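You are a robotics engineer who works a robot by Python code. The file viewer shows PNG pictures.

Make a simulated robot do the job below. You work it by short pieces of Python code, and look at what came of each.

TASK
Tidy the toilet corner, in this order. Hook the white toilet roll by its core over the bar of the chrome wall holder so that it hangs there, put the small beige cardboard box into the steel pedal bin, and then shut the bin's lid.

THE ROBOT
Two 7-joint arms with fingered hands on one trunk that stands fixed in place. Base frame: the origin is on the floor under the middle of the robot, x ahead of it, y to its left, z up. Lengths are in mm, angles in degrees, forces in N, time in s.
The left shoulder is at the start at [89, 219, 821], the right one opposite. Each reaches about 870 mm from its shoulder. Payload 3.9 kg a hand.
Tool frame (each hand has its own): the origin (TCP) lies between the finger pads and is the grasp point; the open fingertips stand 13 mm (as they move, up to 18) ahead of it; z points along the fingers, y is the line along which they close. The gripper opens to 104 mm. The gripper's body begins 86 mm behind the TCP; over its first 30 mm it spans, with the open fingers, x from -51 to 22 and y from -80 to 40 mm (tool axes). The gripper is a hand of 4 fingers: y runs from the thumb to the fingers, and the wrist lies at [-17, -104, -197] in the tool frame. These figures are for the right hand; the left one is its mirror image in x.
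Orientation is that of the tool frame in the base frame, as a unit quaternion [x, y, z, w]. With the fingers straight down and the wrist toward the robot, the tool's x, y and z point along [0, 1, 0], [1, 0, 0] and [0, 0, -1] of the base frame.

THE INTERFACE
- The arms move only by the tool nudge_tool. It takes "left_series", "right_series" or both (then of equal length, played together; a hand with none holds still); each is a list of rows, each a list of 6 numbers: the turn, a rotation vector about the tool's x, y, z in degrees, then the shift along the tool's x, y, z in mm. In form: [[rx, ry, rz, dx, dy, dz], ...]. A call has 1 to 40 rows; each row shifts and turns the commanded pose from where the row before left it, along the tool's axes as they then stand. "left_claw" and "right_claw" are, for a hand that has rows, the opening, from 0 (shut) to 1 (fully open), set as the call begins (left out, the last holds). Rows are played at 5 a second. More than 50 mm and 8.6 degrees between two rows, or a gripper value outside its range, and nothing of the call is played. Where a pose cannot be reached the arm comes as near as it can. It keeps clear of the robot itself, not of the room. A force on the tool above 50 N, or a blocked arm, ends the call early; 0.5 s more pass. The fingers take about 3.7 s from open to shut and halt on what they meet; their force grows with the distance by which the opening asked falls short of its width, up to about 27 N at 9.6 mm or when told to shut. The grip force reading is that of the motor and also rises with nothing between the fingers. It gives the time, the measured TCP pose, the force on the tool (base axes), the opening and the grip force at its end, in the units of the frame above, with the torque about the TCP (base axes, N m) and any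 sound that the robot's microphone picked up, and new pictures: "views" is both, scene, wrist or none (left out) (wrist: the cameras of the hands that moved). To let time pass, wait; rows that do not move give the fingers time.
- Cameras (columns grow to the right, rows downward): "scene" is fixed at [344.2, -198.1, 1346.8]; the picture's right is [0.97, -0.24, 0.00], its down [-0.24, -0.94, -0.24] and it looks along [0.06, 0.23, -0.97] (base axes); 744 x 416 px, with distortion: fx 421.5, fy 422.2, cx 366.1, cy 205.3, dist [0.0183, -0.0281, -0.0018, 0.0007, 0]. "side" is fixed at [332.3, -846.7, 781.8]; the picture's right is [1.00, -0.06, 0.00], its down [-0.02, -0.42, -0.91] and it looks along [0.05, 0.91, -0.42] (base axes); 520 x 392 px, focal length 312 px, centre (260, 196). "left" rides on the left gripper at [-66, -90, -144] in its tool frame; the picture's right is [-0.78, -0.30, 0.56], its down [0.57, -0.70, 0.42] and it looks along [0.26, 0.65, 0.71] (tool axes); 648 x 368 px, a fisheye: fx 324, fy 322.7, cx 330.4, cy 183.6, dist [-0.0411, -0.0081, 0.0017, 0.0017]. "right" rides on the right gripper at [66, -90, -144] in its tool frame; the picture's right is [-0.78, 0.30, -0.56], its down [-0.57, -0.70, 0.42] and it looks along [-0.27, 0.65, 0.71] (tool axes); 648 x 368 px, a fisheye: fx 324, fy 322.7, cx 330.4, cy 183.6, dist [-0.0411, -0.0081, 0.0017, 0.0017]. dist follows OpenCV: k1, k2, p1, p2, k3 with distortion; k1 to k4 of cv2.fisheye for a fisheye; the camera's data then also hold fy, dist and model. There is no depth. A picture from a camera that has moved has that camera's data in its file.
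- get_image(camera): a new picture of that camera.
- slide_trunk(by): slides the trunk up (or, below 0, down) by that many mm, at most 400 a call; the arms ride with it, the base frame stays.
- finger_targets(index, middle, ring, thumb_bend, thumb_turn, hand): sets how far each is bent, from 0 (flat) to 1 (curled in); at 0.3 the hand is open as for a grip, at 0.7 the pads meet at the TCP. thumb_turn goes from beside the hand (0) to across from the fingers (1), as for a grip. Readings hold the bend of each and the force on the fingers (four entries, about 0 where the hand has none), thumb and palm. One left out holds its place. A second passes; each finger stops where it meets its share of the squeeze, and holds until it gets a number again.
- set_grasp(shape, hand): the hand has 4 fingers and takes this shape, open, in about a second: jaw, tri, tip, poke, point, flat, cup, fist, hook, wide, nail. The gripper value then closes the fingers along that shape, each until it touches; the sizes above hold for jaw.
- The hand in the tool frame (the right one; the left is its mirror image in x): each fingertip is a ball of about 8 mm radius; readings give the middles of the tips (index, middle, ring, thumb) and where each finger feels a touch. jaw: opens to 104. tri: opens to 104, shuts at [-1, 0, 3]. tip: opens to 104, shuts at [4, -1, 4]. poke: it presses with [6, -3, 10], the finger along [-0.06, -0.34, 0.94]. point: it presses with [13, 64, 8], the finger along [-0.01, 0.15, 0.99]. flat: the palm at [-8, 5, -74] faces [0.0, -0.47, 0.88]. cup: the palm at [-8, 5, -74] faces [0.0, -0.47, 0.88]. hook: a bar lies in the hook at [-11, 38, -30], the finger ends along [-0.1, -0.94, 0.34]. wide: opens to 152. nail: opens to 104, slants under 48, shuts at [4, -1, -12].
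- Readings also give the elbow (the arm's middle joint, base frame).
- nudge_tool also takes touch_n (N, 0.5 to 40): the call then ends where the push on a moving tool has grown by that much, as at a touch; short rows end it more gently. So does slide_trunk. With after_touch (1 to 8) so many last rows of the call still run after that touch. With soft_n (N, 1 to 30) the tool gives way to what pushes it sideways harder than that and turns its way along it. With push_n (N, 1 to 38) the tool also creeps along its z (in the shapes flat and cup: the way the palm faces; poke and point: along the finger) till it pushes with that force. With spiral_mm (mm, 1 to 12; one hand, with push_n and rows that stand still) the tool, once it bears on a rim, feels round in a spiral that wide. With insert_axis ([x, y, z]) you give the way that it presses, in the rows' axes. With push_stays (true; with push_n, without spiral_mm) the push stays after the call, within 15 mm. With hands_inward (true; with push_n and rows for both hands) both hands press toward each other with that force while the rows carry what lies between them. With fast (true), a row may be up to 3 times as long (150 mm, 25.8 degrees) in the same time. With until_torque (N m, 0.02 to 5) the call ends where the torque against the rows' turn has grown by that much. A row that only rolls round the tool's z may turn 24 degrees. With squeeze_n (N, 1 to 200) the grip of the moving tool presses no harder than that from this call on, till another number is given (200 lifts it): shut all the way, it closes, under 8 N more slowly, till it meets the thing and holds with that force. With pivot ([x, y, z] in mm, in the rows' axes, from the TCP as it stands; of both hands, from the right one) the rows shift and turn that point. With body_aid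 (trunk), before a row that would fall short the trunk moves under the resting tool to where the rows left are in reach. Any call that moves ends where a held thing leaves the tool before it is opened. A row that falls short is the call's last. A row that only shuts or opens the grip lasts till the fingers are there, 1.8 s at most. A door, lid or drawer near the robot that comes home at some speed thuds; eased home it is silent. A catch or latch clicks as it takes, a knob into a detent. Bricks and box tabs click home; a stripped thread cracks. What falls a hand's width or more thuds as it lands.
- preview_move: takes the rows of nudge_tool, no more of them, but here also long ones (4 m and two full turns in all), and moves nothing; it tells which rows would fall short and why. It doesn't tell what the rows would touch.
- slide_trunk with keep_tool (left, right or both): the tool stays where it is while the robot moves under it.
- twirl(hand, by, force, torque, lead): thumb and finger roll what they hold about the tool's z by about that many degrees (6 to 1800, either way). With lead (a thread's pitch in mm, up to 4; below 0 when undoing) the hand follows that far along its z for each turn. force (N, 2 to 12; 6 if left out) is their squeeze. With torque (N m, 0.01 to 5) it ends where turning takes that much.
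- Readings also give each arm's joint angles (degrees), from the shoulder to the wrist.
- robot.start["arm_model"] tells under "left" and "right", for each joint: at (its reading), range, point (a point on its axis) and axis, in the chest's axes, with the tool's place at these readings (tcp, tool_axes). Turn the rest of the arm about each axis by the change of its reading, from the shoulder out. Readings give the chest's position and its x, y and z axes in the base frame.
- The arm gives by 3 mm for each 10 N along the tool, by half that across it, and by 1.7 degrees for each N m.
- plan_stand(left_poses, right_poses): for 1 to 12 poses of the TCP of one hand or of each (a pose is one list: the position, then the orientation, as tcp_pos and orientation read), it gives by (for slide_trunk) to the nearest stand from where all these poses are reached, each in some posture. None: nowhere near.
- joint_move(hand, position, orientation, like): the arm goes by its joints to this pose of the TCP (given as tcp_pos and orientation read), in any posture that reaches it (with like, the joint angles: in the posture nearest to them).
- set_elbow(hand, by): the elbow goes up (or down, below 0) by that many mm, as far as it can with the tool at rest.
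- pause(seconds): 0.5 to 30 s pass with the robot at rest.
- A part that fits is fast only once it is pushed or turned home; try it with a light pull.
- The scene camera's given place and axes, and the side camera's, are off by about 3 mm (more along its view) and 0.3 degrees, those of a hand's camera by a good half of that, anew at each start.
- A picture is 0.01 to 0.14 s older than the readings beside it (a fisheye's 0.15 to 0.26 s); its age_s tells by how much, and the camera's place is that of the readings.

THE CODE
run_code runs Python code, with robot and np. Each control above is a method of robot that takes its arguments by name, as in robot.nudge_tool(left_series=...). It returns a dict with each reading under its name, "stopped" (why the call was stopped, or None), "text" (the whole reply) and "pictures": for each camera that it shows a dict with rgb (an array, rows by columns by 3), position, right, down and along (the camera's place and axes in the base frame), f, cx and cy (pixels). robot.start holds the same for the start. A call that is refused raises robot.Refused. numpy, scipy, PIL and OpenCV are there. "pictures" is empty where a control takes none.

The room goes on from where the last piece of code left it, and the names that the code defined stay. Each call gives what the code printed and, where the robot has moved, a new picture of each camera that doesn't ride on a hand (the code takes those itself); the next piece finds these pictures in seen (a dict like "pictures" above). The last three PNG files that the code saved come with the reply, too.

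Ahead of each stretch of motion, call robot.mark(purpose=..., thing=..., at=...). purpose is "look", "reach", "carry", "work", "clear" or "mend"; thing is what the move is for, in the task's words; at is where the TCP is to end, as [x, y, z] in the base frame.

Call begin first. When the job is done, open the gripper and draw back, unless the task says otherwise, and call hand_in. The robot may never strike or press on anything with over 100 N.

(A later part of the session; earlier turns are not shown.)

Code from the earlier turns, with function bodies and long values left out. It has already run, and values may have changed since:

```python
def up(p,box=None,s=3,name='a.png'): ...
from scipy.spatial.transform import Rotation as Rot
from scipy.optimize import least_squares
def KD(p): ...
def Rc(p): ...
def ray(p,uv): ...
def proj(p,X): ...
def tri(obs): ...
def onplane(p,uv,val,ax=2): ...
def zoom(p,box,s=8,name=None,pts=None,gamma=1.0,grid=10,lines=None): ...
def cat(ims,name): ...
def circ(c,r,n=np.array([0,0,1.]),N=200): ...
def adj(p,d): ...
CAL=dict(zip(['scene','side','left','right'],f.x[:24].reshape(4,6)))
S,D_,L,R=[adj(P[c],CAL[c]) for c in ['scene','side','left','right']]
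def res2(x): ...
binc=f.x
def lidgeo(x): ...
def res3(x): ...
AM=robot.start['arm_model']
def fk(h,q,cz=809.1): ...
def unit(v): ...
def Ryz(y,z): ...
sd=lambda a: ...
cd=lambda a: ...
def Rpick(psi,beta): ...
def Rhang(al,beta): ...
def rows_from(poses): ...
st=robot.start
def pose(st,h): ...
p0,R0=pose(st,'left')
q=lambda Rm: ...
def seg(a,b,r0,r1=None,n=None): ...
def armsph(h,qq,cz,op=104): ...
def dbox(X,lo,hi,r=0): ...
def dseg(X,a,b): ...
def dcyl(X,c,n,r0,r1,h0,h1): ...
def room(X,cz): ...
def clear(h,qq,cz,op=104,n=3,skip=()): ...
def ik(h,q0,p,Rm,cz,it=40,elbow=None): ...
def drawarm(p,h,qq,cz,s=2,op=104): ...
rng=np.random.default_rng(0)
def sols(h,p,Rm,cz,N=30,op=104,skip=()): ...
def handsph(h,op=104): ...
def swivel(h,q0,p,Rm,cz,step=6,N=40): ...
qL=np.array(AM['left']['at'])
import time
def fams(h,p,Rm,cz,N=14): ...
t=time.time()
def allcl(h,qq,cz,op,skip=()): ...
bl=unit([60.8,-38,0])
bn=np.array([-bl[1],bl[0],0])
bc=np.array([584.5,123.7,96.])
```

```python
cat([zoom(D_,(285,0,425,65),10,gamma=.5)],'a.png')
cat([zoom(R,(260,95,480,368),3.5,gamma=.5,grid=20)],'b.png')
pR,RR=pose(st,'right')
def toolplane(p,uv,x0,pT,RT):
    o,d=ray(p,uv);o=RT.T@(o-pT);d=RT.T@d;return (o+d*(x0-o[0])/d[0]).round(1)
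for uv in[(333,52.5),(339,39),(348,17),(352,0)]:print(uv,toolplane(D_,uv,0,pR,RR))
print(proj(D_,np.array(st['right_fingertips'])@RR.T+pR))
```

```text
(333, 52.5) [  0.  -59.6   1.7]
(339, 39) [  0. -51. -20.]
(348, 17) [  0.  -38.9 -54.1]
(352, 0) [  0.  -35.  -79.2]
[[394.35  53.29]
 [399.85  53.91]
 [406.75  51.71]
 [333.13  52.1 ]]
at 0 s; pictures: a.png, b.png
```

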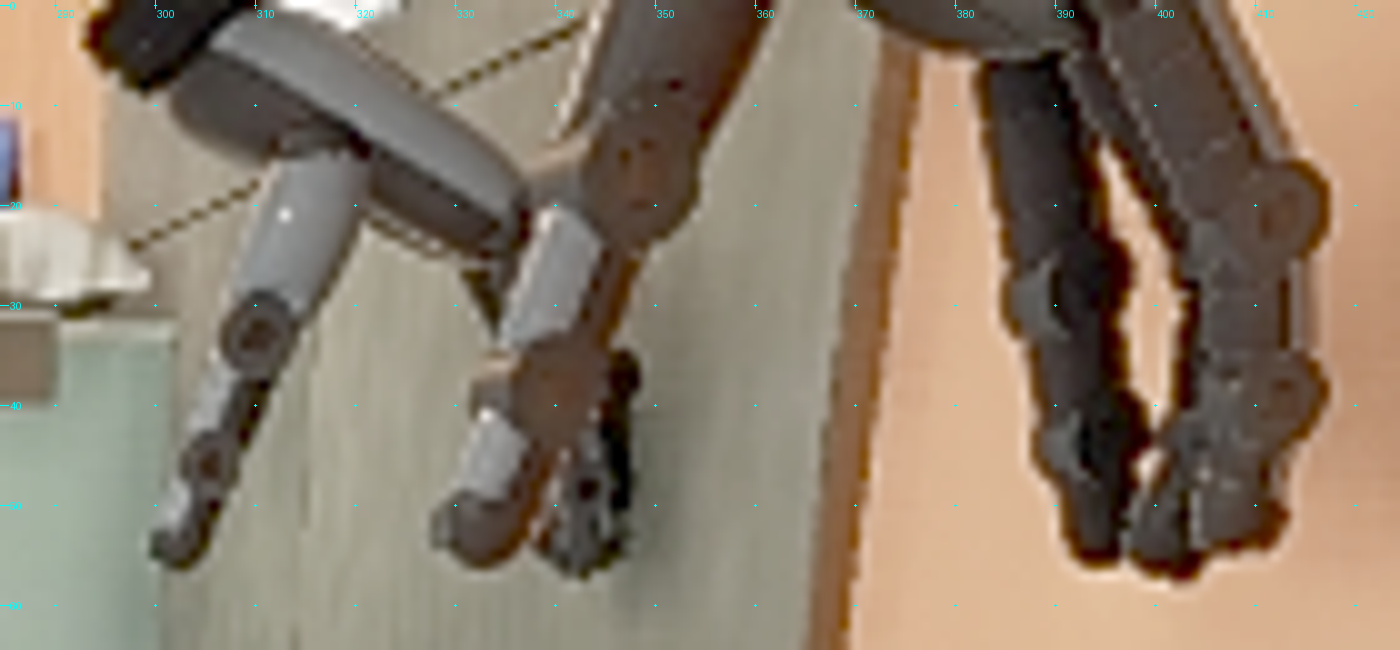

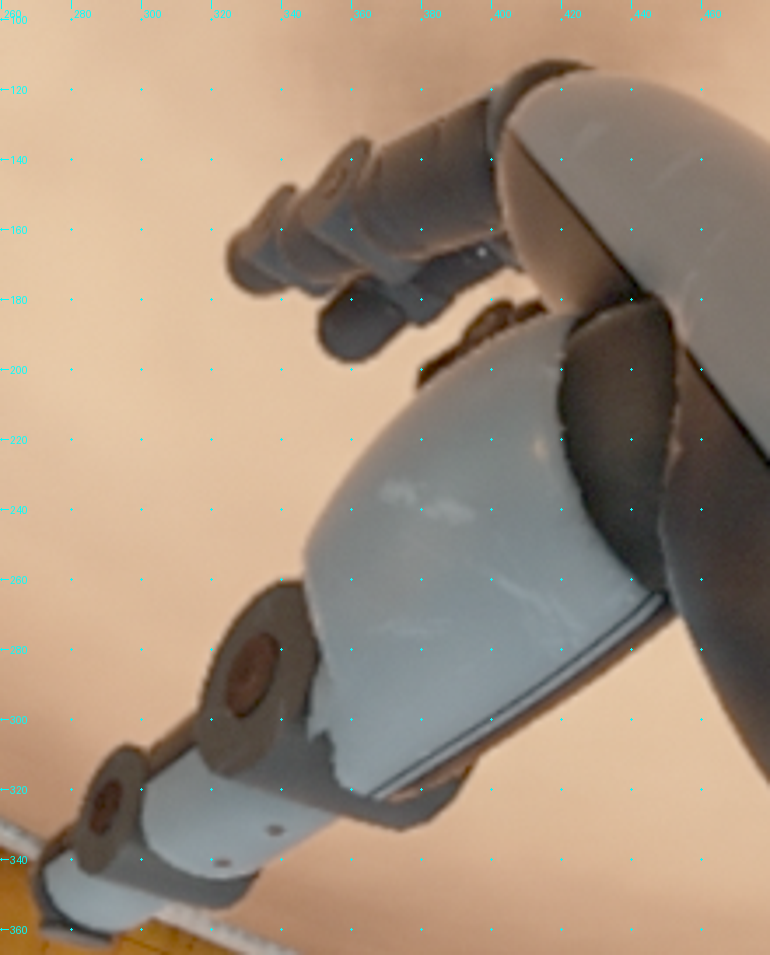

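```python
def Rg(beta,gam):
    # columns: roll frame (e_s, n, u) in the left tool frame
    n=np.array([0,cd(gam),sd(gam)]);t=np.array([0,-sd(gam),cd(gam)]);x=np.array([1.,0,0])
    return -cd(beta)*x+sd(beta)*t,n,sd(beta)*x+cd(beta)*t
def thumbS(a):
    b=np.array([0,-22,-95.]);d=np.array([0,-sd(a),cd(a)])
    return np.r_[seg(b,b+d*36,15,13,12),seg(b+d*44,b+d*103.3,10.5,8,50)]
def fingS(x,a,dz=0):
    b=np.array([x,34,-72.]);Rm=Rot.from_euler('x',-a,degrees=True).as_matrix()
    P_=[b+Rm@(np.array(v)-b) for v in([x,58,-37+dz],[x,62,-14+dz],[x,59.4,4+dz])]
    return np.r_[seg(b,P_[0],11,10,10),seg(P_[0],P_[1],9,8,10),seg(P_[1],P_[2],8,8,10)]
def contact(fn,rng_,c,u):
    f=lambda X:dcyl(X,c,u,-999,54,-48.5,48.5)
    for a in rng_:
        s=fn(a);d=f(s[:,:3])-s[:,3];i=d.argmin()
        if d[i]<=0:
            X=s[i,:3];g=unit([(f((X+e*.01)[None])-f((X-e*.01)[None]))[0] for e in np.eye(3)])
            return X-g*s[i,3],-g,a
def evalg(beta,gam,c):
    es,n,u=Rg(beta,gam)
    T=contact(thumbS,np.arange(38,0,-.25),c,u)
    F=[contact(lambda a:fingS(x,a,dz),np.arange(24,-30,-.25),c,u) for x,dz in((-12,0),(11,0),(35,-4))]
    if T is None or any(f is None for f in F):return None
    xs,ys=np.meshgrid(np.linspace(-22,51,12),np.linspace(-40,35,12));pal=np.c_[xs.ravel(),ys.ravel(),-74+(ys.ravel()-5)*.47/.88]
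    pc=dcyl(pal,c,u,-999,54,-48.5,48.5).min()
    ang=lambda a,b:np.degrees(np.arccos(unit(a)@unit(b)))
    m=np.mean([f[0] for f in F],0)
    return dict(palm=round(pc),th=round(ang(m-T[0],T[1])),fi=[round(ang(T[0]-f[0],f[1])) for f in F],depthT=round((T[0]-c)@u+48.5),depthF=[round((f[0]-c)@u+48.5) for f in F],aT=T[2],aF=[float(f[2]) for f in F],zT=round(T[0][2]))
for beta,gam in((45,0),(45,10),(45,20),(55,0),(55,10),(55,20),(65,0),(65,10)):
    es,n,u=Rg(beta,gam)
    for d,sc in((25,-5),(35,-5),(25,-12),(35,-12)):
        c=np.array([0,5,0])+es*sc+u*(48.5-d)
        print(beta,gam,d,sc,c.round(),evalg(beta,gam,c))
```

```text
45 0 25 -5 [20.  5. 13.] {'palm': 5, 'th': 26, 'fi': [27, 38, 33], 'depthT': 0, 'depthF': [0, 0, 49], 'aT': np.float64(29.75), 'aF': [7.5, 11.5, 3.0], 'zT': -36}
45 0 35 -5 [13.  5.  6.] {'palm': -1, 'th': 30, 'fi': [50, 51, 40], 'depthT': 0, 'depthF': [0, 1, 59], 'aT': np.float64(33.75), 'aF': [15.0, 24.0, 3.0], 'zT': -48}
45 0 25 -12 [25.  5.  8.] {'palm': 1, 'th': 26, 'fi': [26, 57, 29], 'depthT': 0, 'depthF': [0, 0, 48], 'aT': np.float64(31.75), 'aF': [8.0, 19.0, 4.75], 'zT': -37}
45 0 35 -12 [18.  5.  1.] {'palm': -4, 'th': 30, 'fi': [54, 50, 35], 'depthT': 0, 'depthF': [0, 3, 58], 'aT': np.float64(37.25), 'aF': [17.25, 24.0, 4.75], 'zT': -50}
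45 10 25 -5 [20.  3. 13.] {'palm': 6, 'th': 22, 'fi': [17, 55, 32], 'depthT': 0, 'depthF': [0, 0, 42], 'aT': np.float64(28.25), 'aF': [8.25, 10.5, 1.75], 'zT': -42}
45 10 35 -5 [13.  4.  6.] {'palm': 1, 'th': 32, 'fi': [44, 64, 40], 'depthT': 0, 'depthF': [0, 1, 52], 'aT': np.float64(32.25), 'aF': [13.75, 24.0, 1.75], 'zT': -55}
45 10 25 -12 [25.  4.  8.] {'palm': 2, 'th': 19, 'fi': [14, 53, 28], 'depthT': 0, 'depthF': [0, 0, 41], 'aT': np.float64(30.5), 'aF': [8.5, 15.5, 4.0], 'zT': -44}
45 10 35 -12 [18.  5.  1.] {'palm': -4, 'th': 27, 'fi': [49, 64, 35], 'depthT': 0, 'depthF': [0, 4, 51], 'aT': np.float64(37.0), 'aF': [15.25, 24.0, 4.0], 'zT': -57}
45 20 25 -5 [20.  1. 12.] {'palm': 6, 'th': 18, 'fi': [21, 31, 26], 'depthT': 9, 'depthF': [0, 0, 36], 'aT': np.float64(25.0), 'aF': [9.75, 10.25, 1.0], 'zT': -39}
45 20 35 -5 [13.  3.  6.] {'palm': 0, 'th': 30, 'fi': [24, 69, 36], 'depthT': 4, 'depthF': [0, 0, 46], 'aT': np.float64(26.0), 'aF': [13.25, 23.75, 1.0], 'zT': -55}
45 20 25 -12 [25.  2.  8.] {'palm': 2, 'th': 37, 'fi': [27, 41, 44], 'depthT': 0, 'depthF': [0, 0, 2], 'aT': np.float64(27.25), 'aF': [10.0, 14.25, 5.0], 'zT': -53}
45 20 35 -12 [18.  5.  1.] {'palm': -2, 'th': 30, 'fi': [28, 82, 45], 'depthT': 1, 'depthF': [0, 2, 12], 'aT': np.float64(29.75), 'aF': [14.75, 24.0, 5.0], 'zT': -59}
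55 0 25 -5 [22.  5.  9.] {'palm': 3, 'th': 27, 'fi': [27, 40, 36], 'depthT': 0, 'depthF': [0, 1, 52], 'aT': np.float64(29.5), 'aF': [7.75, 8.75, 4.25], 'zT': -41}
55 0 35 -5 [14.  5.  4.] {'palm': -1, 'th': 39, 'fi': [63, 48, 45], 'depthT': 0, 'depthF': [0, 11, 62], 'aT': np.float64(32.75), 'aF': [20.5, 8.75, 4.25], 'zT': -56}
55 0 25 -12 [26.  5.  4.] {'palm': -1, 'th': 27, 'fi': [34, 50, 33], 'depthT': 0, 'depthF': [0, 1, 52], 'aT': np.float64(33.0), 'aF': [9.25, 24.0, 5.25], 'zT': -45}
55 0 35 -12 [18.  5. -2.] {'palm': -5, 'th': 34, 'fi': [73, 53, 40], 'depthT': 0, 'depthF': [1, 3, 62], 'aT': np.float64(38.0), 'aF': [24.0, 24.0, 5.25], 'zT': -58}
55 10 25 -5 [22.  3.  9.] {'palm': 3, 'th': 28, 'fi': [36, 44, 32], 'depthT': 4, 'depthF': [0, 0, 47], 'aT': np.float64(26.75), 'aF': [8.5, 13.25, 2.75], 'zT': -41}
55 10 35 -5 [14.  4.  4.] {'palm': -2, 'th': 40, 'fi': [68, 52, 41], 'depthT': 4, 'depthF': [0, 3, 57], 'aT': np.float64(27.5), 'aF': [16.5, 18.25, 2.75], 'zT': -55}
55 10 25 -12 [26.  4.  4.] {'palm': -1, 'th': 34, 'fi': [43, 64, 34], 'depthT': 0, 'depthF': [0, 1, 46], 'aT': np.float64(31.0), 'aF': [9.75, 24.0, 4.75], 'zT': -54}
55 10 35 -12 [18.  5. -2.] {'palm': -5, 'th': 35, 'fi': [68, 58, 38], 'depthT': 1, 'depthF': [0, 0, 56], 'aT': np.float64(34.0), 'aF': [20.0, 24.0, 4.75], 'zT': -60}
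55 20 25 -5 [22.  2.  9.] {'palm': 3, 'th': 22, 'fi': [18, 41, 24], 'depthT': 15, 'depthF': [0, 0, 42], 'aT': np.float64(24.5), 'aF': [10.0, 14.0, 2.0], 'zT': -33}
55 20 35 -5 [14.  4.  3.] {'palm': -2, 'th': 27, 'fi': [31, 49, 24], 'depthT': 25, 'depthF': [0, 0, 52], 'aT': np.float64(24.5), 'aF': [14.75, 24.0, 2.0], 'zT': -33}
55 20 25 -12 [26.  4.  3.] {'palm': -2, 'th': 27, 'fi': [32, 70, 32], 'depthT': 0, 'depthF': [0, 1, 41], 'aT': np.float64(27.25), 'aF': [11.0, 24.0, 4.75], 'zT': -55}
55 20 35 -12 [18.  6. -2.] {'palm': -6, 'th': 30, 'fi': [52, 58, 32], 'depthT': 10, 'depthF': [0, 0, 51], 'aT': np.float64(27.25), 'aF': [17.5, 24.0, 4.75], 'zT': -55}
65 0 25 -5 [23.  5.  5.] {'palm': 2, 'th': 26, 'fi': [45, 22, 33], 'depthT': 7, 'depthF': [0, 35, 56], 'aT': np.float64(27.5), 'aF': [9.75, 5.75, 5.0], 'zT': -38}
65 0 35 -5 [14.  5.  1.] {'palm': -1, 'th': 28, 'fi': [43, 22, 33], 'depthT': 17, 'depthF': [0, 45, 66], 'aT': np.float64(27.5), 'aF': [24.0, 5.75, 5.0], 'zT': -38}
65 0 25 -12 [26.  5. -1.] {'palm': -3, 'th': 36, 'fi': [65, 54, 38], 'depthT': 0, 'depthF': [0, 5, 55], 'aT': np.float64(34.0), 'aF': [15.25, 24.0, 5.75], 'zT': -56}
65 0 35 -12 [17.  5. -5.] {'palm': -5, 'th': 42, 'fi': [64, 55, 39], 'depthT': 7, 'depthF': [4, 15, 65], 'aT': np.float64(34.5), 'aF': [24.0, 24.0, 5.75], 'zT': -57}
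65 10 25 -5 [23.  4.  5.] {'palm': 3, 'th': 20, 'fi': [24, 17, 28], 'depthT': 13, 'depthF': [0, 31, 52], 'aT': np.float64(25.75), 'aF': [9.0, 5.75, 4.0], 'zT': -35}
65 10 35 -5 [14.  5.  1.] {'palm': -1, 'th': 25, 'fi': [46, 17, 28], 'depthT': 23, 'depthF': [1, 41, 62], 'aT': np.float64(25.75), 'aF': [24.0, 5.75, 4.0], 'zT': -35}
65 10 25 -12 [26.  5. -1.] {'palm': -3, 'th': 36, 'fi': [70, 54, 35], 'depthT': 2, 'depthF': [0, 4, 51], 'aT': np.float64(29.75), 'aF': [12.25, 24.0, 5.75], 'zT': -55}
65 10 35 -12 [17.  6. -5.] {'palm': -6, 'th': 39, 'fi': [66, 54, 35], 'depthT': 12, 'depthF': [4, 14, 61], 'aT': np.float64(29.75), 'aF': [24.0, 24.0, 5.75], 'zT': -55}
at 0 s; pictures: none, as the robot has not moved
```

```python
for beta,gam,ds,scs in((0,10,(18,28),(-8,)),(0,20,(18,28,38),(-8,)),(15,15,(18,28),(-8,-14)),(-15,15,(18,28),(-2,-8)),(25,15,(18,26),(-8,-14)),(50,15,(12,18),(-2,-8)),(60,15,(18,22),(-2,-6)),(70,15,(24,30),(0,-5)),(80,15,(30,38),(0,-4))):
    es,n,u=Rg(beta,gam)
    for d in ds:
      for sc in scs:
        c=np.array([0,5,0])+es*sc+u*(48.5-d)
        print(beta,gam,d,sc,c.round(),evalg(beta,gam,c))
```

```text
0 10 18 -8 [ 8. -0. 30.] {'palm': 44, 'th': 18, 'fi': [14, 8, 12], 'depthT': 0, 'depthF': [0, 0, 0], 'aT': np.float64(25.75), 'aF': [4.5, 7.5, 2.25], 'zT': -27}
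0 10 28 -8 [ 8.  1. 20.] {'palm': 34, 'th': 19, 'fi': [23, 36, 32], 'depthT': 0, 'depthF': [0, 0, 0], 'aT': np.float64(28.75), 'aF': [6.5, 9.25, 3.0], 'zT': -37}
0 20 18 -8 [ 8. -5. 29.] {'palm': 47, 'th': 8, 'fi': [19, 32, 29], 'depthT': 0, 'depthF': [0, 0, 0], 'aT': np.float64(25.0), 'aF': [5.5, 7.75, 3.5], 'zT': -35}
0 20 28 -8 [ 8. -2. 19.] {'palm': 37, 'th': 6, 'fi': [21, 23, 17], 'depthT': 0, 'depthF': [0, 0, 0], 'aT': np.float64(26.25), 'aF': [8.25, 11.0, 6.25], 'zT': -45}
0 20 38 -8 [ 8.  1. 10.] {'palm': 27, 'th': 31, 'fi': [27, 33, 23], 'depthT': 0, 'depthF': [0, 0, 0], 'aT': np.float64(30.75), 'aF': [11.75, 14.75, 9.75], 'zT': -54}
15 15 18 -8 [16. -2. 26.] {'palm': 31, 'th': 15, 'fi': [15, 11, 15], 'depthT': 0, 'depthF': [0, 0, 10], 'aT': np.float64(26.0), 'aF': [6.0, 8.25, 1.5], 'zT': -32}
15 15 18 -14 [21. -2. 25.] {'palm': 30, 'th': 16, 'fi': [22, 14, 9], 'depthT': 0, 'depthF': [0, 0, 0], 'aT': np.float64(25.5), 'aF': [4.5, 8.75, 4.75], 'zT': -32}
15 15 28 -8 [13.  0. 17.] {'palm': 21, 'th': 15, 'fi': [13, 22, 29], 'depthT': 0, 'depthF': [0, 0, 0], 'aT': np.float64(28.75), 'aF': [8.75, 10.5, 3.75], 'zT': -42}
15 15 28 -14 [19.  1. 16.] {'palm': 20, 'th': 20, 'fi': [20, 12, 29], 'depthT': 0, 'depthF': [0, 0, 0], 'aT': np.float64(28.5), 'aF': [7.25, 11.25, 7.25], 'zT': -42}
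-15 15 18 -2 [-6. -3. 29.] {'palm': 38, 'th': 9, 'fi': [15, 19, 41], 'depthT': 0, 'depthF': [0, 0, 0], 'aT': np.float64(25.75), 'aF': [6.0, 7.25, 0.5], 'zT': -32}
-15 15 18 -8 [-0. -3. 30.] {'palm': 38, 'th': 10, 'fi': [18, 21, 52], 'depthT': 0, 'depthF': [0, 0, 0], 'aT': np.float64(25.0), 'aF': [4.0, 7.5, 2.0], 'zT': -31}
-15 15 28 -2 [-3. -0. 20.] {'palm': 28, 'th': 13, 'fi': [35, 18, 13], 'depthT': 0, 'depthF': [0, 0, 0], 'aT': np.float64(27.75), 'aF': [7.75, 10.0, 3.75], 'zT': -41}
-15 15 28 -8 [ 2. -1. 21.] {'palm': 28, 'th': 15, 'fi': [27, 19, 23], 'depthT': 0, 'depthF': [0, 0, 0], 'aT': np.float64(26.5), 'aF': [5.5, 9.75, 6.0], 'zT': -41}
25 15 18 -8 [20. -1. 23.] {'palm': 22, 'th': 13, 'fi': [22, 15, 18], 'depthT': 0, 'depthF': [0, 0, 19], 'aT': np.float64(26.5), 'aF': [6.25, 8.25, 1.25], 'zT': -34}
25 15 18 -14 [26. -1. 21.] {'palm': 19, 'th': 15, 'fi': [17, 20, 27], 'depthT': 0, 'depthF': [0, 0, 0], 'aT': np.float64(26.25), 'aF': [5.0, 9.25, 4.0], 'zT': -34}
25 15 26 -8 [17.  1. 16.] {'palm': 15, 'th': 13, 'fi': [16, 35, 22], 'depthT': 0, 'depthF': [0, 0, 27], 'aT': np.float64(28.5), 'aF': [8.75, 10.25, 1.25], 'zT': -42}
25 15 26 -14 [22.  1. 14.] {'palm': 12, 'th': 22, 'fi': [25, 41, 29], 'depthT': 0, 'depthF': [0, 0, 0], 'aT': np.float64(28.75), 'aF': [7.75, 11.25, 7.0], 'zT': -42}
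50 15 12 -2 [29. -1. 21.] {'palm': 14, 'th': 14, 'fi': [52, 15, 27], 'depthT': 0, 'depthF': [0, 11, 30], 'aT': np.float64(25.0), 'aF': [4.75, 5.5, 0.5], 'zT': -31}
50 15 12 -8 [33.  1. 17.] {'palm': 10, 'th': 11, 'fi': [51, 13, 23], 'depthT': 0, 'depthF': [0, 4, 28], 'aT': np.float64(25.75), 'aF': [4.5, 7.0, 2.75], 'zT': -32}
50 15 18 -2 [25.  0. 17.] {'palm': 11, 'th': 19, 'fi': [23, 18, 30], 'depthT': 1, 'depthF': [0, 17, 36], 'aT': np.float64(25.0), 'aF': [7.25, 5.5, 0.5], 'zT': -36}
50 15 18 -8 [29.  2. 13.] {'palm': 6, 'th': 16, 'fi': [23, 26, 27], 'depthT': 0, 'depthF': [0, 0, 34], 'aT': np.float64(26.75), 'aF': [7.25, 9.0, 2.75], 'zT': -40}
60 15 18 -2 [27.  2. 13.] {'palm': 8, 'th': 17, 'fi': [13, 16, 27], 'depthT': 8, 'depthF': [0, 20, 40], 'aT': np.float64(24.5), 'aF': [7.25, 5.5, 2.0], 'zT': -31}
60 15 18 -6 [29.  2. 10.] {'palm': 5, 'th': 22, 'fi': [20, 40, 27], 'depthT': 5, 'depthF': [0, 0, 40], 'aT': np.float64(25.5), 'aF': [7.75, 10.0, 3.25], 'zT': -36}
60 15 22 -2 [24.  2. 11.] {'palm': 6, 'th': 17, 'fi': [13, 16, 27], 'depthT': 12, 'depthF': [0, 24, 44], 'aT': np.float64(24.5), 'aF': [8.0, 5.5, 2.0], 'zT': -31}
60 15 22 -6 [26.  3.  8.] {'palm': 3, 'th': 23, 'fi': [17, 41, 27], 'depthT': 9, 'depthF': [0, 0, 44], 'aT': np.float64(25.5), 'aF': [8.75, 13.0, 3.25], 'zT': -36}
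70 15 24 0 [23.  3.  8.] {'palm': 7, 'th': 16, 'fi': [15, 15, 26], 'depthT': 19, 'depthF': [6, 29, 51], 'aT': np.float64(24.0), 'aF': [6.75, 5.0, 2.75], 'zT': -25}
70 15 24 -5 [25.  4.  4.] {'palm': 2, 'th': 21, 'fi': [48, 15, 25], 'depthT': 17, 'depthF': [0, 28, 51], 'aT': np.float64(24.75), 'aF': [9.5, 6.0, 4.25], 'zT': -31}
70 15 30 0 [17.  3.  6.] {'palm': 5, 'th': 22, 'fi': [34, 15, 26], 'depthT': 25, 'depthF': [0, 35, 57], 'aT': np.float64(24.0), 'aF': [9.25, 5.0, 2.75], 'zT': -25}
70 15 30 -5 [19.  5.  2.] {'palm': 0, 'th': 23, 'fi': [41, 15, 25], 'depthT': 23, 'depthF': [0, 34, 57], 'aT': np.float64(24.75), 'aF': [20.0, 6.0, 4.25], 'zT': -31}
80 15 30 0 [18.  4.  3.] {'palm': 7, 'th': 15, 'fi': [14, 14, 24], 'depthT': 28, 'depthF': [15, 38, 61], 'aT': np.float64(23.75), 'aF': [6.25, 5.25, 4.5], 'zT': -24}
80 15 30 -4 [19.  5. -1.] {'palm': 4, 'th': 21, 'fi': [37, 14, 24], 'depthT': 27, 'depthF': [7, 38, 61], 'aT': np.float64(24.5), 'aF': [8.5, 6.25, 5.5], 'zT': -29}
80 15 38 0 [10.  5.  2.] {'palm': 7, 'th': 15, 'fi': [14, 14, 24], 'depthT': 36, 'depthF': [23, 46, 69], 'aT': np.float64(23.75), 'aF': [6.25, 5.25, 4.5], 'zT': -24}
80 15 38 -4 [11.  6. -2.] {'palm': 3, 'th': 21, 'fi': [37, 14, 24], 'depthT': 35, 'depthF': [15, 46, 69], 'aT': np.float64(24.5), 'aF': [8.5, 6.25, 5.5], 'zT': -29}
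at 0 s; pictures: none, as the robot has not moved
```

```python
RC=np.array([375,278.,48.5])
def grasp(beta,gam,d,sc):
    es,n,u=Rg(beta,gam);return np.c_[es,n,u],np.array([0,4,0])+es*sc+u*(48.5-d)
def toolpose(G,cw,nw,uw):
    Ft,ct=G;nw=unit(nw);uw=unit(uw)
    Fw=np.c_[np.cross(uw,nw),nw,uw];Rm=Fw@Ft.T
    assert np.linalg.det(Rm)>0
    return np.array(cw)-Rm@ct,Rm
pickp=lambda G,psi,c=RC:toolpose(G,c,[-sd(psi),cd(psi),0],[0,0,-1])
hangp=lambda G,al,c:toolpose(G,c,[sd(al),0,-cd(al)],[0,-1,0])
def show(h,p,Rm,cz,op=140,skip=(),mn=10,N=14):
    for f in fams(h,p,Rm,cz,N):
        cl=[clear(h,s,cz,op,1,skip=skip)[0] for s in f];i=int(np.argmax([c[0] for c in cl]))
        if cl[i][0]>mn: print('   ',f[0].round(),f[-1].round(),'best',cl[i],'worst',min(cl),'frac',round(np.mean([c[0]>20 for c in cl]),2))
for beta,gam,d in((62,12,21),(70,12,25)):
    G=grasp(beta,gam,d,-1)
    for psi in(-60,30,45,60,75):
      for cz in(560,610):
        p,Rm=pickp(G,psi);print(beta,psi,cz,p.round(),'wrist',(p+Rm@[17,-104,-197]).round());show('left',p,Rm,cz,skip=('floor',))
```

```text
62 -60 560 [372. 275.  76.] wrist [169. 341. 141.]
    [  56.   54. -142.  110.  130.   91.   39.] [-30. -22.  30.  90. -85.  49. 128.] best (22, 'wrist', 'toilet') worst (-94, 'elbow', 'toilet') frac 0.16
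62 -60 610 [372. 275.  76.] wrist [169. 341. 141.]
    [  52.   42. -144.   96.  136.   93.   46.] [-24. -20.  35.  77. -80.  51. 118.] best (22, 'wrist', 'toilet') worst (-86, 'elbow', 'toilet') frac 0.1
    [-35.  25.  -2.  92. 158. -20. -71.] [-28. -18.  30. 100.  86. -48. -35.] best (21, 'wrist', 'toilet') worst (-10, 'wrist', 'toilet') frac 0.08
62 30 560 [378. 275.  76.] wrist [312.  72. 141.]
62 30 610 [378. 275.  76.] wrist [312.  72. 141.]
    [  47.   22. -106.   66. -146.  112.   52.] [  66.    3. -145.   60. -101.   91.   63.] best (11, 'wrist', 'base') worst (11, 'wrist', 'base') frac 0.0
62 45 560 [379. 276.  76.] wrist [367.  63. 141.]
    [  58.   22. -112.   67. -120.  112.   59.] [  75.    6. -146.   64.  -82.   91.   63.] best (62, 'hand', 'base') worst (62, 'hand', 'base') frac 1.0
62 45 610 [379. 276.  76.] wrist [367.  63. 141.]
    [  49.   19. -116.   73.   61. -112. -105.] [  66.    6. -142.   73.   92.  -93. -100.] best (20, 'wrist', 'base') worst (19, 'wrist', 'base') frac 0.0
    [  45.   18.  -98.   54. -140.  113.   51.] [  65.    3. -146.   49.  -86.   92.   58.] best (62, 'hand', 'base') worst (62, 'hand', 'base') frac 1.0
62 60 560 [379. 278.  76.] wrist [423.  68. 141.]
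    [  57.   23. -113.   78.   80. -114.  -98.] [  78.    5. -144.   76.  114.  -89. -101.] best (71, 'fingers', 'base') worst (70, 'elbow', 'toilet') frac 1.0
62 60 610 [379. 278.  76.] wrist [423.  68. 141.]
    [  44.   14.  -89.   39. -136.  114.   49.] [  60.    4. -141.   35.  -80.   98.   53.] best (71, 'fingers', 'base') worst (71, 'fingers', 'base') frac 1.0
    [  47.   16. -108.   61.   69. -113. -106.] [  65.    3. -142.   60.  107.  -93. -105.] best (71, 'fingers', 'base') worst (62, 'fore', 'base') frac 1.0
62 75 560 [379. 279.  76.] wrist [476.  88. 141.]
    [  57.   21. -108.   67.   89. -114.  -98.] [  74.    6. -143.   63.  125.  -94. -105.] best (66, 'fingers', 'base') worst (66, 'fingers', 'base') frac 1.0
    [  55.   19. -105.   42. -103.  114.   58.] [  69.   10. -144.   42.  -63.  100.   56.] best (66, 'fingers', 'base') worst (66, 'fingers', 'base') frac 1.0
62 75 610 [379. 279.  76.] wrist [476.  88. 141.]
    [ 25. -16.  26.  43. 100. 113.  19.] [ 29. -21.  40.  44.  88. 108.  19.] best (42, 'elbow', 'estop') worst (35, 'fore', 'base') frac 1.0
    [  52.    1. -140.   12.  -73.  105.   45.] [  44.    5.  -71.   17. -144.  113.   45.] best (66, 'fingers', 'base') worst (66, 'fingers', 'base') frac 1.0
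    [  61.   -1. -145.   41.  121.  -98. -112.] [  48.   10. -107.   44.   81. -112. -108.] best (66, 'fingers', 'base') worst (66, 'fingers', 'base') frac 1.0
    [ 55. -21. 114.  36.  32.  93.  31.] [ 59. -13. 142.  28.   7.  94.  38.] best (66, 'fingers', 'base') worst (66, 'fingers', 'base') frac 1.0
70 -60 560 [373. 275.  72.] wrist [166. 347. 114.]
    [-38.  26.  -1.  98. 161. -23. -65.] [-31. -20.  31. 106.  89. -53. -28.] best (12, 'wrist', 'toilet') worst (-39, 'fore', 'base') frac 0.0
    [  53.   48. -145.  103.  129.   98.   49.] [-26. -22.  35.  83. -80.  56. 127.] best (19, 'wrist', 'toilet') worst (-113, 'elbow', 'toilet') frac 0.0
70 -60 610 [373. 275.  72.] wrist [166. 347. 114.]
    [-16. -22.  47.  70. -82.  61. 119.] [  46.   41. -142.   89.  131.   96.   53.] best (18, 'wrist', 'toilet') worst (-99, 'elbow', 'toilet') frac 0.0
70 30 560 [378. 276.  72.] wrist [306.  69. 114.]
70 30 610 [378. 276.  72.] wrist [306.  69. 114.]
70 45 560 [379. 276.  72.] wrist [362.  58. 114.]
    [  60.   18. -127.   81.   76. -112.  -92.] [  73.    3. -146.   81.   99.  -94.  -91.] best (15, 'wrist', 'base') worst (15, 'wrist', 'base') frac 0.0
    [  58.   16. -119.   59. -116.  112.   65.] [  68.    6. -142.   57.  -91.   99.   68.] best (61, 'hand', 'base') worst (61, 'hand', 'base') frac 1.0
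70 45 610 [379. 276.  72.] wrist [362.  58. 114.]
    [  46.   14. -119.   63.   61. -113. -101.] [  61.    1. -146.   64.   93.  -97.  -96.] best (14, 'fore', 'base') worst (14, 'fore', 'base') frac 0.0
70 60 560 [379. 278.  72.] wrist [420.  62. 114.]
    [  56.   15. -112.   46. -111.  114.   62.] [  67.    5. -144.   45.  -77.  101.   63.] best (71, 'fingers', 'base') worst (71, 'fingers', 'base') frac 1.0
    [  59.   16. -121.   70.   85. -112.  -94.] [  71.    4. -143.   69.  109.  -97.  -96.] best (71, 'fingers', 'base') worst (71, 'fingers', 'base') frac 1.0
70 60 610 [379. 278.  72.] wrist [420.  62. 114.]
    [  52.   -2. -142.   19.  -85.  103.   53.] [  41.    6.  -82.   26. -150.  114.   50.] best (71, 'fingers', 'base') worst (71, 'fingers', 'base') frac 1.0
    [ 56. -22. 133.  33.   1.  89.  44.] [ 56. -20. 139.  31.  -5.  89.  45.] best (69, 'elbow', 'trunk') worst (65, 'elbow', 'trunk') frac 1.0
70 75 560 [379. 279.  72.] wrist [474.  81. 114.]
    [  55.   10. -115.   29.  -98.  114.   59.] [  61.    6. -142.   30.  -70.  107.   58.] best (67, 'fingers', 'base') worst (67, 'fingers', 'base') frac 1.0
    [  57.   14. -116.   56.   94. -114.  -96.] [  67.    4. -140.   54.  119. -102. -100.] best (67, 'fingers', 'base') worst (67, 'fingers', 'base') frac 1.0
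70 75 610 [379. 279.  72.] wrist [474.  81. 114.]
at 0 s; pictures: none, as the robot has not moved
```

```python
G=grasp(64,12,22,-1)
print(evalg(64,12,G[1]))
for al in(0,12,25):
  for cz in(580,809):
    for y in(-60,72):
        p,Rm=hangp(G,al,[588,y,605]);print(al,cz,y,p.round(),'wrist',(p+Rm@[17,-104,-197]).round());show('left',p,Rm,cz,N=10)
```

```text
{'palm': 7, 'th': 18, 'fi': [15, 17, 28], 'depthT': 12, 'depthF': [2, 27, 48], 'aT': np.float64(25.25), 'aF': [6.0, 4.5, 1.75], 'zT': -30}
0 580 -60 [590. -34. 609.] wrist [429.  26. 752.]
    [  63.   14.  -12.  102. -148.  112.   19.] [ 158.   44. -143.  103.  -34.   26.   19.] best (47, 'fingers', 'holder') worst (47, 'fingers', 'holder') frac 1.0
0 580 72 [590.  98. 609.] wrist [429. 158. 752.]
0 809 -60 [590. -34. 609.] wrist [429.  26. 752.]
    [  19.   -7.  -33.  111.   -5.  -90. -167.] [ 132.   32. -143.  117.   19.  -22.  -39.] best (47, 'fingers', 'holder') worst (47, 'fingers', 'holder') frac 1.0
    [  30.   13.  -23.  109. -161.   87.   14.] [ 149.    6. -143.  108. -155.   11.  166.] best (47, 'fingers', 'holder') worst (47, 'fingers', 'holder') frac 1.0
0 809 72 [590.  98. 609.] wrist [429. 158. 752.]
12 580 -60 [589. -34. 609.] wrist [402.  26. 715.]
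    [  48.   -9.  -23.  115.   -2. -109. -166.] [ 162.   43. -143.  126.   58.  -19.  -72.] best (47, 'fingers', 'holder') worst (47, 'fingers', 'holder') frac 1.0
    [  54.    9.  -12.  112. -160.  106.   12.] [ 162.   39. -145.  107.  -60.   15.   46.] best (47, 'fingers', 'holder') worst (47, 'fingers', 'holder') frac 1.0
12 580 72 [589.  98. 609.] wrist [402. 158. 715.]
    [  43.    3.   11.  122. -163.  113.  -13.] [ 157.   72. -144.  116.  -78.   25.   36.] best (17, 'thumb', 'holder') worst (-29, 'elbow', 'toilet') frac 0.0
    [  46.  -22.    1.  123.  -13. -114.  162.] [  46.  -22.    1.  123.  -13. -114.  162.] best (17, 'thumb', 'holder') worst (17, 'thumb', 'holder') frac 0.0
12 809 -60 [589. -34. 609.] wrist [402.  26. 715.]
    [  35.   29.  -37.  113. -161.   74.   30.] [ 147.    2. -141.  111. -154.   29.  164.] best (47, 'fingers', 'holder') worst (47, 'fingers', 'holder') frac 1.0
    [  13.   -2.  -38.  113.  -12.  -75. -166.] [ 127.   30. -143.  119.    9.  -39.  -34.] best (47, 'fingers', 'holder') worst (47, 'fingers', 'holder') frac 1.0
12 809 72 [589.  98. 609.] wrist [402. 158. 715.]
    [  2. -17. -16. 124.  -7. -78. 160.] [  3. -10. -18. 125.  -4. -78. 166.] best (17, 'thumb', 'holder') worst (17, 'thumb', 'holder') frac 0.0
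25 580 -60 [588. -34. 609.] wrist [382.  26. 670.]
    [  51.   20.  -20.  119. -161.   92.   18.] [ 166.   30. -139.  113. -119.   21.  112.] best (41, 'fingers', 'wall') worst (39, 'elbow', 'toilet') frac 1.0
    [ 157.   43. -144.  128.   26.  -32.  -48.] [  40.   -5.  -31.  120.   -9.  -94. -167.] best (41, 'fingers', 'wall') worst (34, 'elbow', 'toilet') frac 1.0
25 580 72 [588.  98. 609.] wrist [382. 158. 670.]
    [ 33. -21.  -7. 130. -12. -98. 160.] [ 33.  -8. -11. 131.  -3. -99. 171.] best (28, 'thumb', 'holder') worst (28, 'thumb', 'holder') frac 1.0
    [ -62.  132.   68.  133.   36.  -41. -101.] [-21. 144.  26. 133.  26. -26. -74.] best (28, 'thumb', 'holder') worst (28, 'thumb', 'holder') frac 1.0
    [ 142.   82. -141.  139.   24.  -36.  -84.] [  33.   13.  -17.  134.   10.  -96. -171.] best (28, 'thumb', 'holder') worst (-60, 'elbow', 'toilet') frac 0.64
    [  34.   10.    6.  128. -159.   96.  -11.] [ 160.   66. -144.  124. -125.   24.   84.] best (28, 'thumb', 'holder') worst (-54, 'elbow', 'toilet') frac 0.69
25 809 -60 [588. -34. 609.] wrist [382.  26. 670.]
    [   4.   -4.  -39.  111.  -25.  -56. -169.] [ 122.   25. -144.  118.    3.  -57.  -31.] best (41, 'fingers', 'wall') worst (41, 'fingers', 'wall') frac 1.0
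25 809 72 [588.  98. 609.] wrist [382. 158. 670.]
    [ -8. -20. -18. 124.  -6. -59. 150.] [ -4.   0. -24. 125.  -5. -57. 171.] best (28, 'thumb', 'holder') worst (28, 'thumb', 'holder') frac 1.0
    [   1.   21.  -30.  125.   -4.  -54. -167.] [ 109.   58. -145.  123.  -21.  -52.  -44.] best (28, 'thumb', 'holder') worst (28, 'thumb', 'holder') frac 1.0
    [  -7.  -13.    1.  122. -163.   58.  -43.] [  35.   65.  -45.  125. -163.   49.   50.] best (28, 'thumb', 'holder') worst (28, 'thumb', 'holder') frac 1.0
at 0 s; pictures: none, as the robot has not moved
```

```python
PSI=58;CZP=580.
pP,RP=pickp(G,PSI);esw=np.array([cd(PSI),sd(PSI),0])
pPre=pP-esw*35+[0,0,75]
qP,e=ik('left',[66,14,-128,72,95,-100,-98],pP,RP,CZP);print(qP,e)
qPre,e=ik('left',qP,pPre,RP,CZP);print(qPre,e,clear('left',qPre,CZP,150))
for s in swivel('left',qPre,pPre,RP,CZP)[::2]:print(s.round())
def jpath(h,qs,cz,n):
    from scipy.interpolate import CubicSpline
    qs=np.array(qs,float);t=np.r_[0,np.cumsum(np.linalg.norm(np.diff(qs,axis=0),axis=1))];t/=t[-1]
    return CubicSpline(t,qs,bc_type='natural')(np.linspace(0,1,n+1))
Q=jpath('left',[qL,qPre],809.1,20)
def cross(qa,qb,cz,opa=104,opb=104):
    A=np.vstack(list(armsph('left',qa,cz,opa).values()));B=np.vstack(list(armsph('right',qb,cz,opb).values()))
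    return round((np.linalg.norm(A[:,None,:3]-B[None,:,:3],axis=2)-A[:,3:4]-B[:,3]).min())
qR=np.array(AM['right']['at'])
for s in Q:
    p,Rm,pp,ax=fk('left',s,809.1);print(s.round(),p.round(),pp[3].round(),clear('left',s,809.1,104,2),cross(s,qR,809.1))
```

```text
[  64.62   12.42 -130.54   71.29   93.86 -101.88  -98.24] 0.0018018752602965316
[  75.25   18.46 -125.58   91.52  100.15 -106.02  -88.47] 0.005811389644724782 [(37, 'fingers', 'base'), (52, 'hand', 'base'), (56, 'wrist', 'base')]
[  70.   22. -120.   92.   94. -112.  -88.]
[  75.   18. -126.   92.  100. -106.  -88.]
[  80.   14. -131.   91.  106. -100.  -90.]
[  84.    9. -137.   90.  112.  -95.  -92.]
[  88.    4. -142.   90.  119.  -90.  -94.]
[ 68.  64. -40. 121.  65. -95.  64.] [571. 144. 781.] [294. 426. 823.] [(8, 'fingers', 'wall'), (45, 'hand', 'wall')] 204
[ 68.  62. -44. 119.  67. -96.  56.] [564. 136. 743.] [302. 417. 817.] [(7, 'fingers', 'wall'), (41, 'hand', 'wall')] 197
[ 68.  59. -49. 118.  69. -96.  48.] [554. 130. 708.] [309. 409. 811.] [(6, 'fingers', 'holder'), (11, 'fingers', 'wall')] 197
[ 69.  57. -53. 116.  70. -97.  41.] [543. 126. 674.] [316. 400. 806.] [(-7, 'fingers', 'holder'), (20, 'fingers', 'wall')] 202
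[ 69.  55. -57. 115.  72. -97.  33.] [530. 123. 643.] [323. 390. 800.] [(-3, 'fingers', 'holder'), (20, 'hand', 'holder')] 196
[ 70.  53. -61. 113.  74. -98.  26.] [517. 121. 614.] [329. 381. 795.] [(-14, 'fingers', 'holder'), (14, 'hand', 'holder')] 194
[ 70.  50. -66. 112.  76. -98.  18.] [502. 122. 586.] [335. 371. 789.] [(2, 'fingers', 'holder'), (23, 'hand', 'holder')] 196
[ 70.  48. -70. 111.  77. -99.  10.] [488. 123. 561.] [340. 361. 784.] [(22, 'hand', 'holder'), (24, 'fingers', 'holder')] 202
[  71.   46.  -74.  109.   79. -100.    3.] [474. 126. 537.] [345. 351. 779.] [(41, 'hand', 'holder'), (55, 'fingers', 'holder')] 212
[  71.   44.  -79.  108.   81. -100.   -5.] [459. 131. 516.] [349. 341. 774.] [(51, 'hand', 'holder'), (67, 'wrist', 'holder')] 215
[  71.   41.  -83.  106.   83. -101.  -12.] [446. 136. 496.] [352. 331. 769.] [(51, 'wrist', 'holder'), (56, 'hand', 'holder')] 216
[  72.   39.  -87.  105.   84. -101.  -20.] [433. 143. 477.] [356. 320. 765.] [(43, 'wrist', 'holder'), (60, 'hand', 'holder')] 222
[  72.   37.  -91.  103.   86. -102.  -28.] [421. 151. 460.] [358. 310. 760.] [(45, 'wrist', 'holder'), (63, 'hand', 'holder')] 233
[  73.   34.  -96.  102.   88. -102.  -35.] [409. 160. 445.] [361. 300. 756.] [(56, 'wrist', 'holder'), (74, 'hand', 'holder')] 247
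[  73.   32. -100.  100.   90. -103.  -43.] [399. 170. 431.] [362. 289. 752.] [(73, 'wrist', 'holder'), (75, 'wrist', 'lid')] 264
[  73.   30. -104.   99.   91. -103.  -50.] [389. 181. 418.] [364. 279. 748.] [(59, 'wrist', 'lid'), (67, 'hand', 'lid')] 283
[  74.   28. -108.   97.   93. -104.  -58.] [381. 193. 407.] [365. 269. 745.] [(45, 'wrist', 'lid'), (54, 'hand', 'lid')] 304
[  74.   25. -113.   96.   95. -104.  -66.] [374. 206. 398.] [366. 258. 741.] [(37, 'wrist', 'lid'), (45, 'hand', 'lid')] 325
[  74.   23. -117.   94.   97. -105.  -73.] [368. 219. 390.] [366. 248. 738.] [(33, 'wrist', 'lid'), (43, 'fore', 'lid')] 346
[  75.   21. -121.   93.   98. -105.  -81.] [364. 233. 383.] [366. 238. 735.] [(33, 'wrist', 'lid'), (43, 'fore', 'lid')] 358
[  75.   18. -126.   92.  100. -106.  -88.] [361. 248. 379.] [365. 228. 732.] [(36, 'wrist', 'lid'), (45, 'fore', 'lid')] 350
at 0 s; pictures: none, as the robot has not moved
```

```python
pPre=pP-esw*12+[0,0,80]
qPre,e=ik('left',[78,16,-128,92,102,-103,-89],pPre,RP,CZP);print(qPre,e,clear('left',qPre,CZP,150))
N=32
Q=jpath('left',[qL,qPre],809.1,N);tt=np.linspace(0,1,N+1)
from scipy.interpolate import PchipInterpolator as PC
off=PC([0,.08,.22,.5,.8,1],[[0,0,0],[-42,5,12],[-62,15,10],[-35,28,0],[-5,18,0],[0,0,0]])(tt)
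poses=[(fk('left',s,809.1)[0]+o,Rot.from_matrix(fk('left',s,809.1)[1]).as_matrix()) for s,o in zip(Q,off)];poses[0]=(p0,R0)
def sim(h,q0,poses,cz,op=104,ev=2,other=None,skip=()):
    qq=np.array(q0,float);o=[]
    for i,(p,Rm) in enumerate(poses):
        qq,e=ik(h,qq,p,Rm,cz);o.append(qq)
        if i%ev==0 or i==len(poses)-1:print(i,qq.round(),round(e),p.round(),fk(h,qq,cz)[2][3].round(),clear(h,qq,cz,op,2,skip),'' if other is None else (cross(qq,other,cz) if h=='left' else cross(other,qq,cz)))
    return o
o=sim('left',qL,poses,809.1)
rows=rows_from(poses);a=np.array(rows);print(np.linalg.norm(a[:,:3],axis=1).max(),np.linalg.norm(a[:,3:],axis=1).max())
print(robot.preview_move(left_series=rows)['text'])
for cz in np.linspace(809,CZP,6):print(cz,clear('left',qPre,cz,150),clear('right',qR,cz))
```

```text
[  78.58   19.08 -129.44   92.17  101.64 -102.61  -91.11] 0.005202827199522914 [(59, 'fingers', 'base'), (65, 'wrist', 'lid'), (66, 'hand', 'base')]
0 [ 68.  64. -40. 120.  65. -95.  63.] 0 [573. 144. 780.] [294. 426. 823.] [(6, 'fingers', 'wall'), (43, 'hand', 'wall')] 
2 [ 66.  65. -41. 126.  71. -99.  57.] 0 [525. 137. 745.] [290. 429. 819.] [(44, 'fingers', 'wall'), (46, 'fingers', 'holder')] 
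4 [  65.   63.  -45.  128.   73. -100.   49.] 0 [497. 134. 702.] [293. 426. 809.] [(19, 'fingers', 'holder'), (67, 'fingers', 'wall')] 
6 [  64.   61.  -50.  129.   74. -101.   40.] 0 [473. 134. 661.] [297. 421. 798.] [(22, 'fingers', 'holder'), (65, 'hand', 'holder')] 
8 [  63.   59.  -55.  128.   75. -102.   30.] 0 [455. 136. 622.] [303. 412. 785.] [(45, 'fingers', 'holder'), (60, 'hand', 'holder')] 
10 [  62.   56.  -60.  126.   75. -103.   20.] 0 [442. 140. 586.] [309. 402. 772.] [(64, 'fingers', 'holder'), (74, 'hand', 'holder')] 
12 [  62.   53.  -66.  123.   75. -104.    9.] 0 [431. 147. 552.] [315. 392. 760.] [(83, 'hand', 'holder'), (86, 'fingers', 'holder')] 
14 [  61.   50.  -71.  120.   76. -105.   -2.] 0 [422. 156. 521.] [320. 381. 748.] [(85, 'wrist', 'holder'), (92, 'hand', 'holder')] 
16 [  61.   47.  -75.  117.   76. -106.  -12.] 0 [412. 165. 494.] [323. 369. 737.] [(82, 'wrist', 'holder'), (92, 'hand', 'holder')] 
18 [  61.   44.  -80.  113.   77. -108.  -22.] 0 [403. 174. 472.] [327. 358. 727.] [(71, 'wrist', 'holder'), (89, 'hand', 'holder')] 
20 [  60.   41.  -84.  110.   77. -110.  -33.] 0 [397. 185. 451.] [329. 347. 718.] [(71, 'wrist', 'holder'), (89, 'hand', 'holder')] 
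22 [  60.   39.  -88.  106.   78. -112.  -43.] 0 [391. 197. 433.] [330. 337. 710.] [(81, 'wrist', 'holder'), (98, 'hand', 'holder')] 
24 [  60.   37.  -92.  103.   78. -114.  -53.] 0 [386. 210. 418.] [331. 328. 702.] [(81, 'wrist', 'lid'), (88, 'fore', 'lid')] 
26 [  62.   35.  -99.  100.   81. -114.  -63.] 0 [381. 225. 405.] [336. 317. 704.] [(67, 'wrist', 'lid'), (75, 'fore', 'lid')] 
28 [  64.   32. -105.   98.   83. -114.  -72.] 0 [377. 239. 395.] [342. 305. 707.] [(59, 'wrist', 'lid'), (67, 'fore', 'lid')] 
30 [  66.   30. -111.   95.   86. -114.  -81.] 0 [374. 253. 388.] [348. 290. 710.] [(55, 'wrist', 'lid'), (62, 'fore', 'lid')] 
32 [  68.   27. -117.   93.   90. -114.  -90.] 0 [373. 267. 384.] [353. 275. 714.] [(57, 'wrist', 'lid'), (61, 'fore', 'lid')] 
7.048442983404724 30.802061303005924
every row is in reach
left fingertips at the last pose, as now bent (base frame): [[320.0, 294.0, 399.0], [314.0, 287.0, 378.0], [307.0, 275.0, 358.0], [427.0, 246.0, 378.0]]
809.0 [(56, 'wrist', 'lid'), (60, 'fore', 'lid'), (71, 'hand', 'lid')] [(21, 'fingers', 'wall'), (58, 'hand', 'wall'), (95, 'thumb', 'wall')]
763.2 [(43, 'wrist', 'lid'), (47, 'fore', 'lid'), (63, 'hand', 'lid')] [(21, 'fingers', 'wall'), (58, 'hand', 'wall'), (95, 'thumb', 'wall')]
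717.4 [(36, 'wrist', 'lid'), (40, 'fore', 'lid'), (55, 'hand', 'lid')] [(21, 'fingers', 'wall'), (58, 'hand', 'wall'), (95, 'thumb', 'wall')]
671.6 [(37, 'wrist', 'lid'), (41, 'fore', 'lid'), (53, 'hand', 'lid')] [(21, 'fingers', 'wall'), (58, 'hand', 'wall'), (95, 'thumb', 'wall')]
625.8 [(44, 'wrist', 'lid'), (48, 'fore', 'lid'), (59, 'fingers', 'base')] [(21, 'fingers', 'wall'), (58, 'hand', 'wall'), (95, 'thumb', 'wall')]
580.0 [(59, 'fingers', 'base'), (65, 'wrist', 'lid'), (66, 'hand', 'base')] [(21, 'fingers', 'wall'), (58, 'hand', 'wall'), (95, 'thumb', 'wall')]
at 0 s; pictures: scene, side
```

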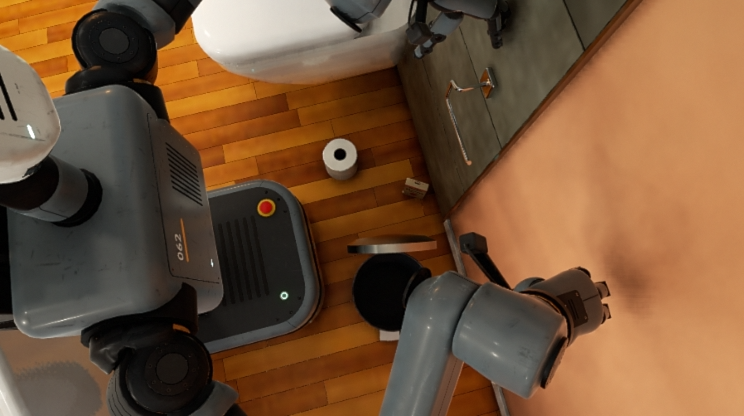

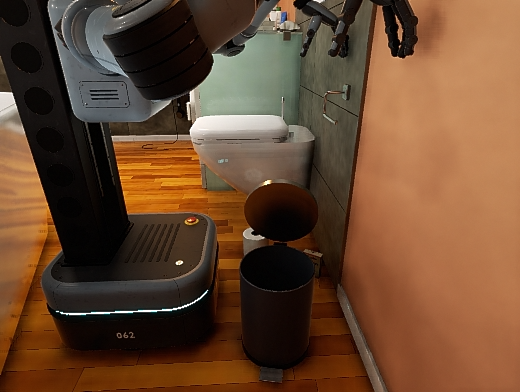

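```python
off=PC([0,.09,.22,.5,.8,1],[[0,0,0],[-55,5,24],[-70,15,22],[-35,28,0],[-5,18,0],[0,0,0]])(tt)
poses=[(fk('left',s,809.1)[0]+o,Rot.from_matrix(fk('left',s,809.1)[1]).as_matrix()) for s,o in zip(Q,off)];poses[0]=(p0,R0)
o=sim('left',qL,poses[:9],809.1,ev=1)
rows=rows_from(poses);pv=robot.preview_move(left_series=rows)['text'];print(pv)
def rep(r,h='left'):
    global st;st=r
    print('stopped:',r['stopped'],'t',r['t'],'chest',r['chest position'])
    for k in r:
        if k.startswith(h) or not(k.startswith(('left','right','chest')) or k in('stopped','text','t','pictures')):print('  ',k,r[k])
if 'every row is in reach' in pv:
    robot.mark(purpose='reach',thing='white toilet roll',at=[float(v) for v in pP.round()])
    r=robot.nudge_tool(left_series=rows,views='wrist');rep(r);cmdL=poses[-1]
    print(clear('left',r['left_joint angles'],r['chest position'][2]))
    L1=adj(robot.get_image(camera='left')['pictures']['left'],CAL['left'])
    zoom(L1,(0,0,648,368),2,'a.png',gamma=.7,grid=50,lines=[circ([375,278,97],54),circ([375,278,97],19),circ([375,278,0],54)])
```

```text
0 [ 68.  64. -40. 120.  65. -95.  63.] 0 [573. 144. 780.] [294. 426. 823.] [(6, 'fingers', 'wall'), (43, 'hand', 'wall')] 
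1 [ 67.  65. -40. 124.  69. -98.  61.] 0 [542. 140. 769.] [291. 429. 824.] [(32, 'fingers', 'wall'), (66, 'hand', 'wall')] 
2 [  67.   65.  -40.  127.   72. -100.   58.] 0 [517. 137. 755.] [289. 430. 824.] [(53, 'fingers', 'wall'), (57, 'fingers', 'holder')] 
3 [  67.   65.  -41.  129.   74. -101.   54.] 0 [500. 135. 736.] [290. 429. 820.] [(44, 'fingers', 'holder'), (67, 'fingers', 'wall')] 
4 [  66.   64.  -44.  130.   75. -102.   50.] 0 [487. 134. 715.] [292. 427. 814.] [(34, 'fingers', 'holder'), (77, 'fingers', 'wall')] 
5 [  65.   63.  -46.  130.   76. -102.   46.] 0 [475. 133. 694.] [294. 425. 808.] [(32, 'fingers', 'holder'), (87, 'fingers', 'wall')] 
6 [  64.   62.  -48.  131.   77. -103.   41.] 0 [464. 134. 673.] [296. 422. 802.] [(33, 'fingers', 'holder'), (80, 'hand', 'holder')] 
7 [  64.   61.  -51.  130.   77. -103.   36.] 0 [455. 135. 653.] [299. 419. 796.] [(42, 'fingers', 'holder'), (72, 'hand', 'holder')] 
8 [  63.   59.  -53.  130.   77. -103.   31.] 0 [447. 136. 634.] [302. 414. 789.] [(56, 'fingers', 'holder'), (70, 'hand', 'holder')] 
every row is in reach
left fingertips at the last pose, as now bent (base frame): [[320.0, 295.0, 399.0], [314.0, 287.0, 378.0], [307.0, 275.0, 358.0], [427.0, 246.0, 378.0]]
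stopped: None t 6.9 chest [-0.3, 0.4, 809.1]
   left_tcp_pos [368.5, 266.6, 384.0]
   left_orientation [-0.458, 0.712, 0.334, 0.415]
   left_contact_force [0.2, -0.1, 0.3]
   left_moment [0.0, 0.01, -0.01]
   left_opening 103.8
   left_gripper_force 0.0
   left_shape jaw
   left_bend [0.3, 0.3, 0.3, 0.3, 0.98]
   left_finger forces [0.0, 0.0, 0.1, 0.0, 0.0, 0.1]
   left_fingertips [[-12.2, 59.3, 3.9], [11.2, 59.4, 4.2], [35.2, 59.4, -0.1], [-0.3, -59.9, 1.4]]
   left_joint angles [75.8, 21.9, -125.9, 93.3, 98.2, -106.0, -90.1]
   left_elbow [365.4, 246.5, 738.5]
   left joints allow a turn about the tool's z of [60.0, -190.0]
   trunk travel left (down, up) [-261.0, 679.0]
[(56, 'wrist', 'lid'), (62, 'fore', 'lid'), (71, 'hand', 'lid')]
at 7 s; pictures: scene, side, a.png
```

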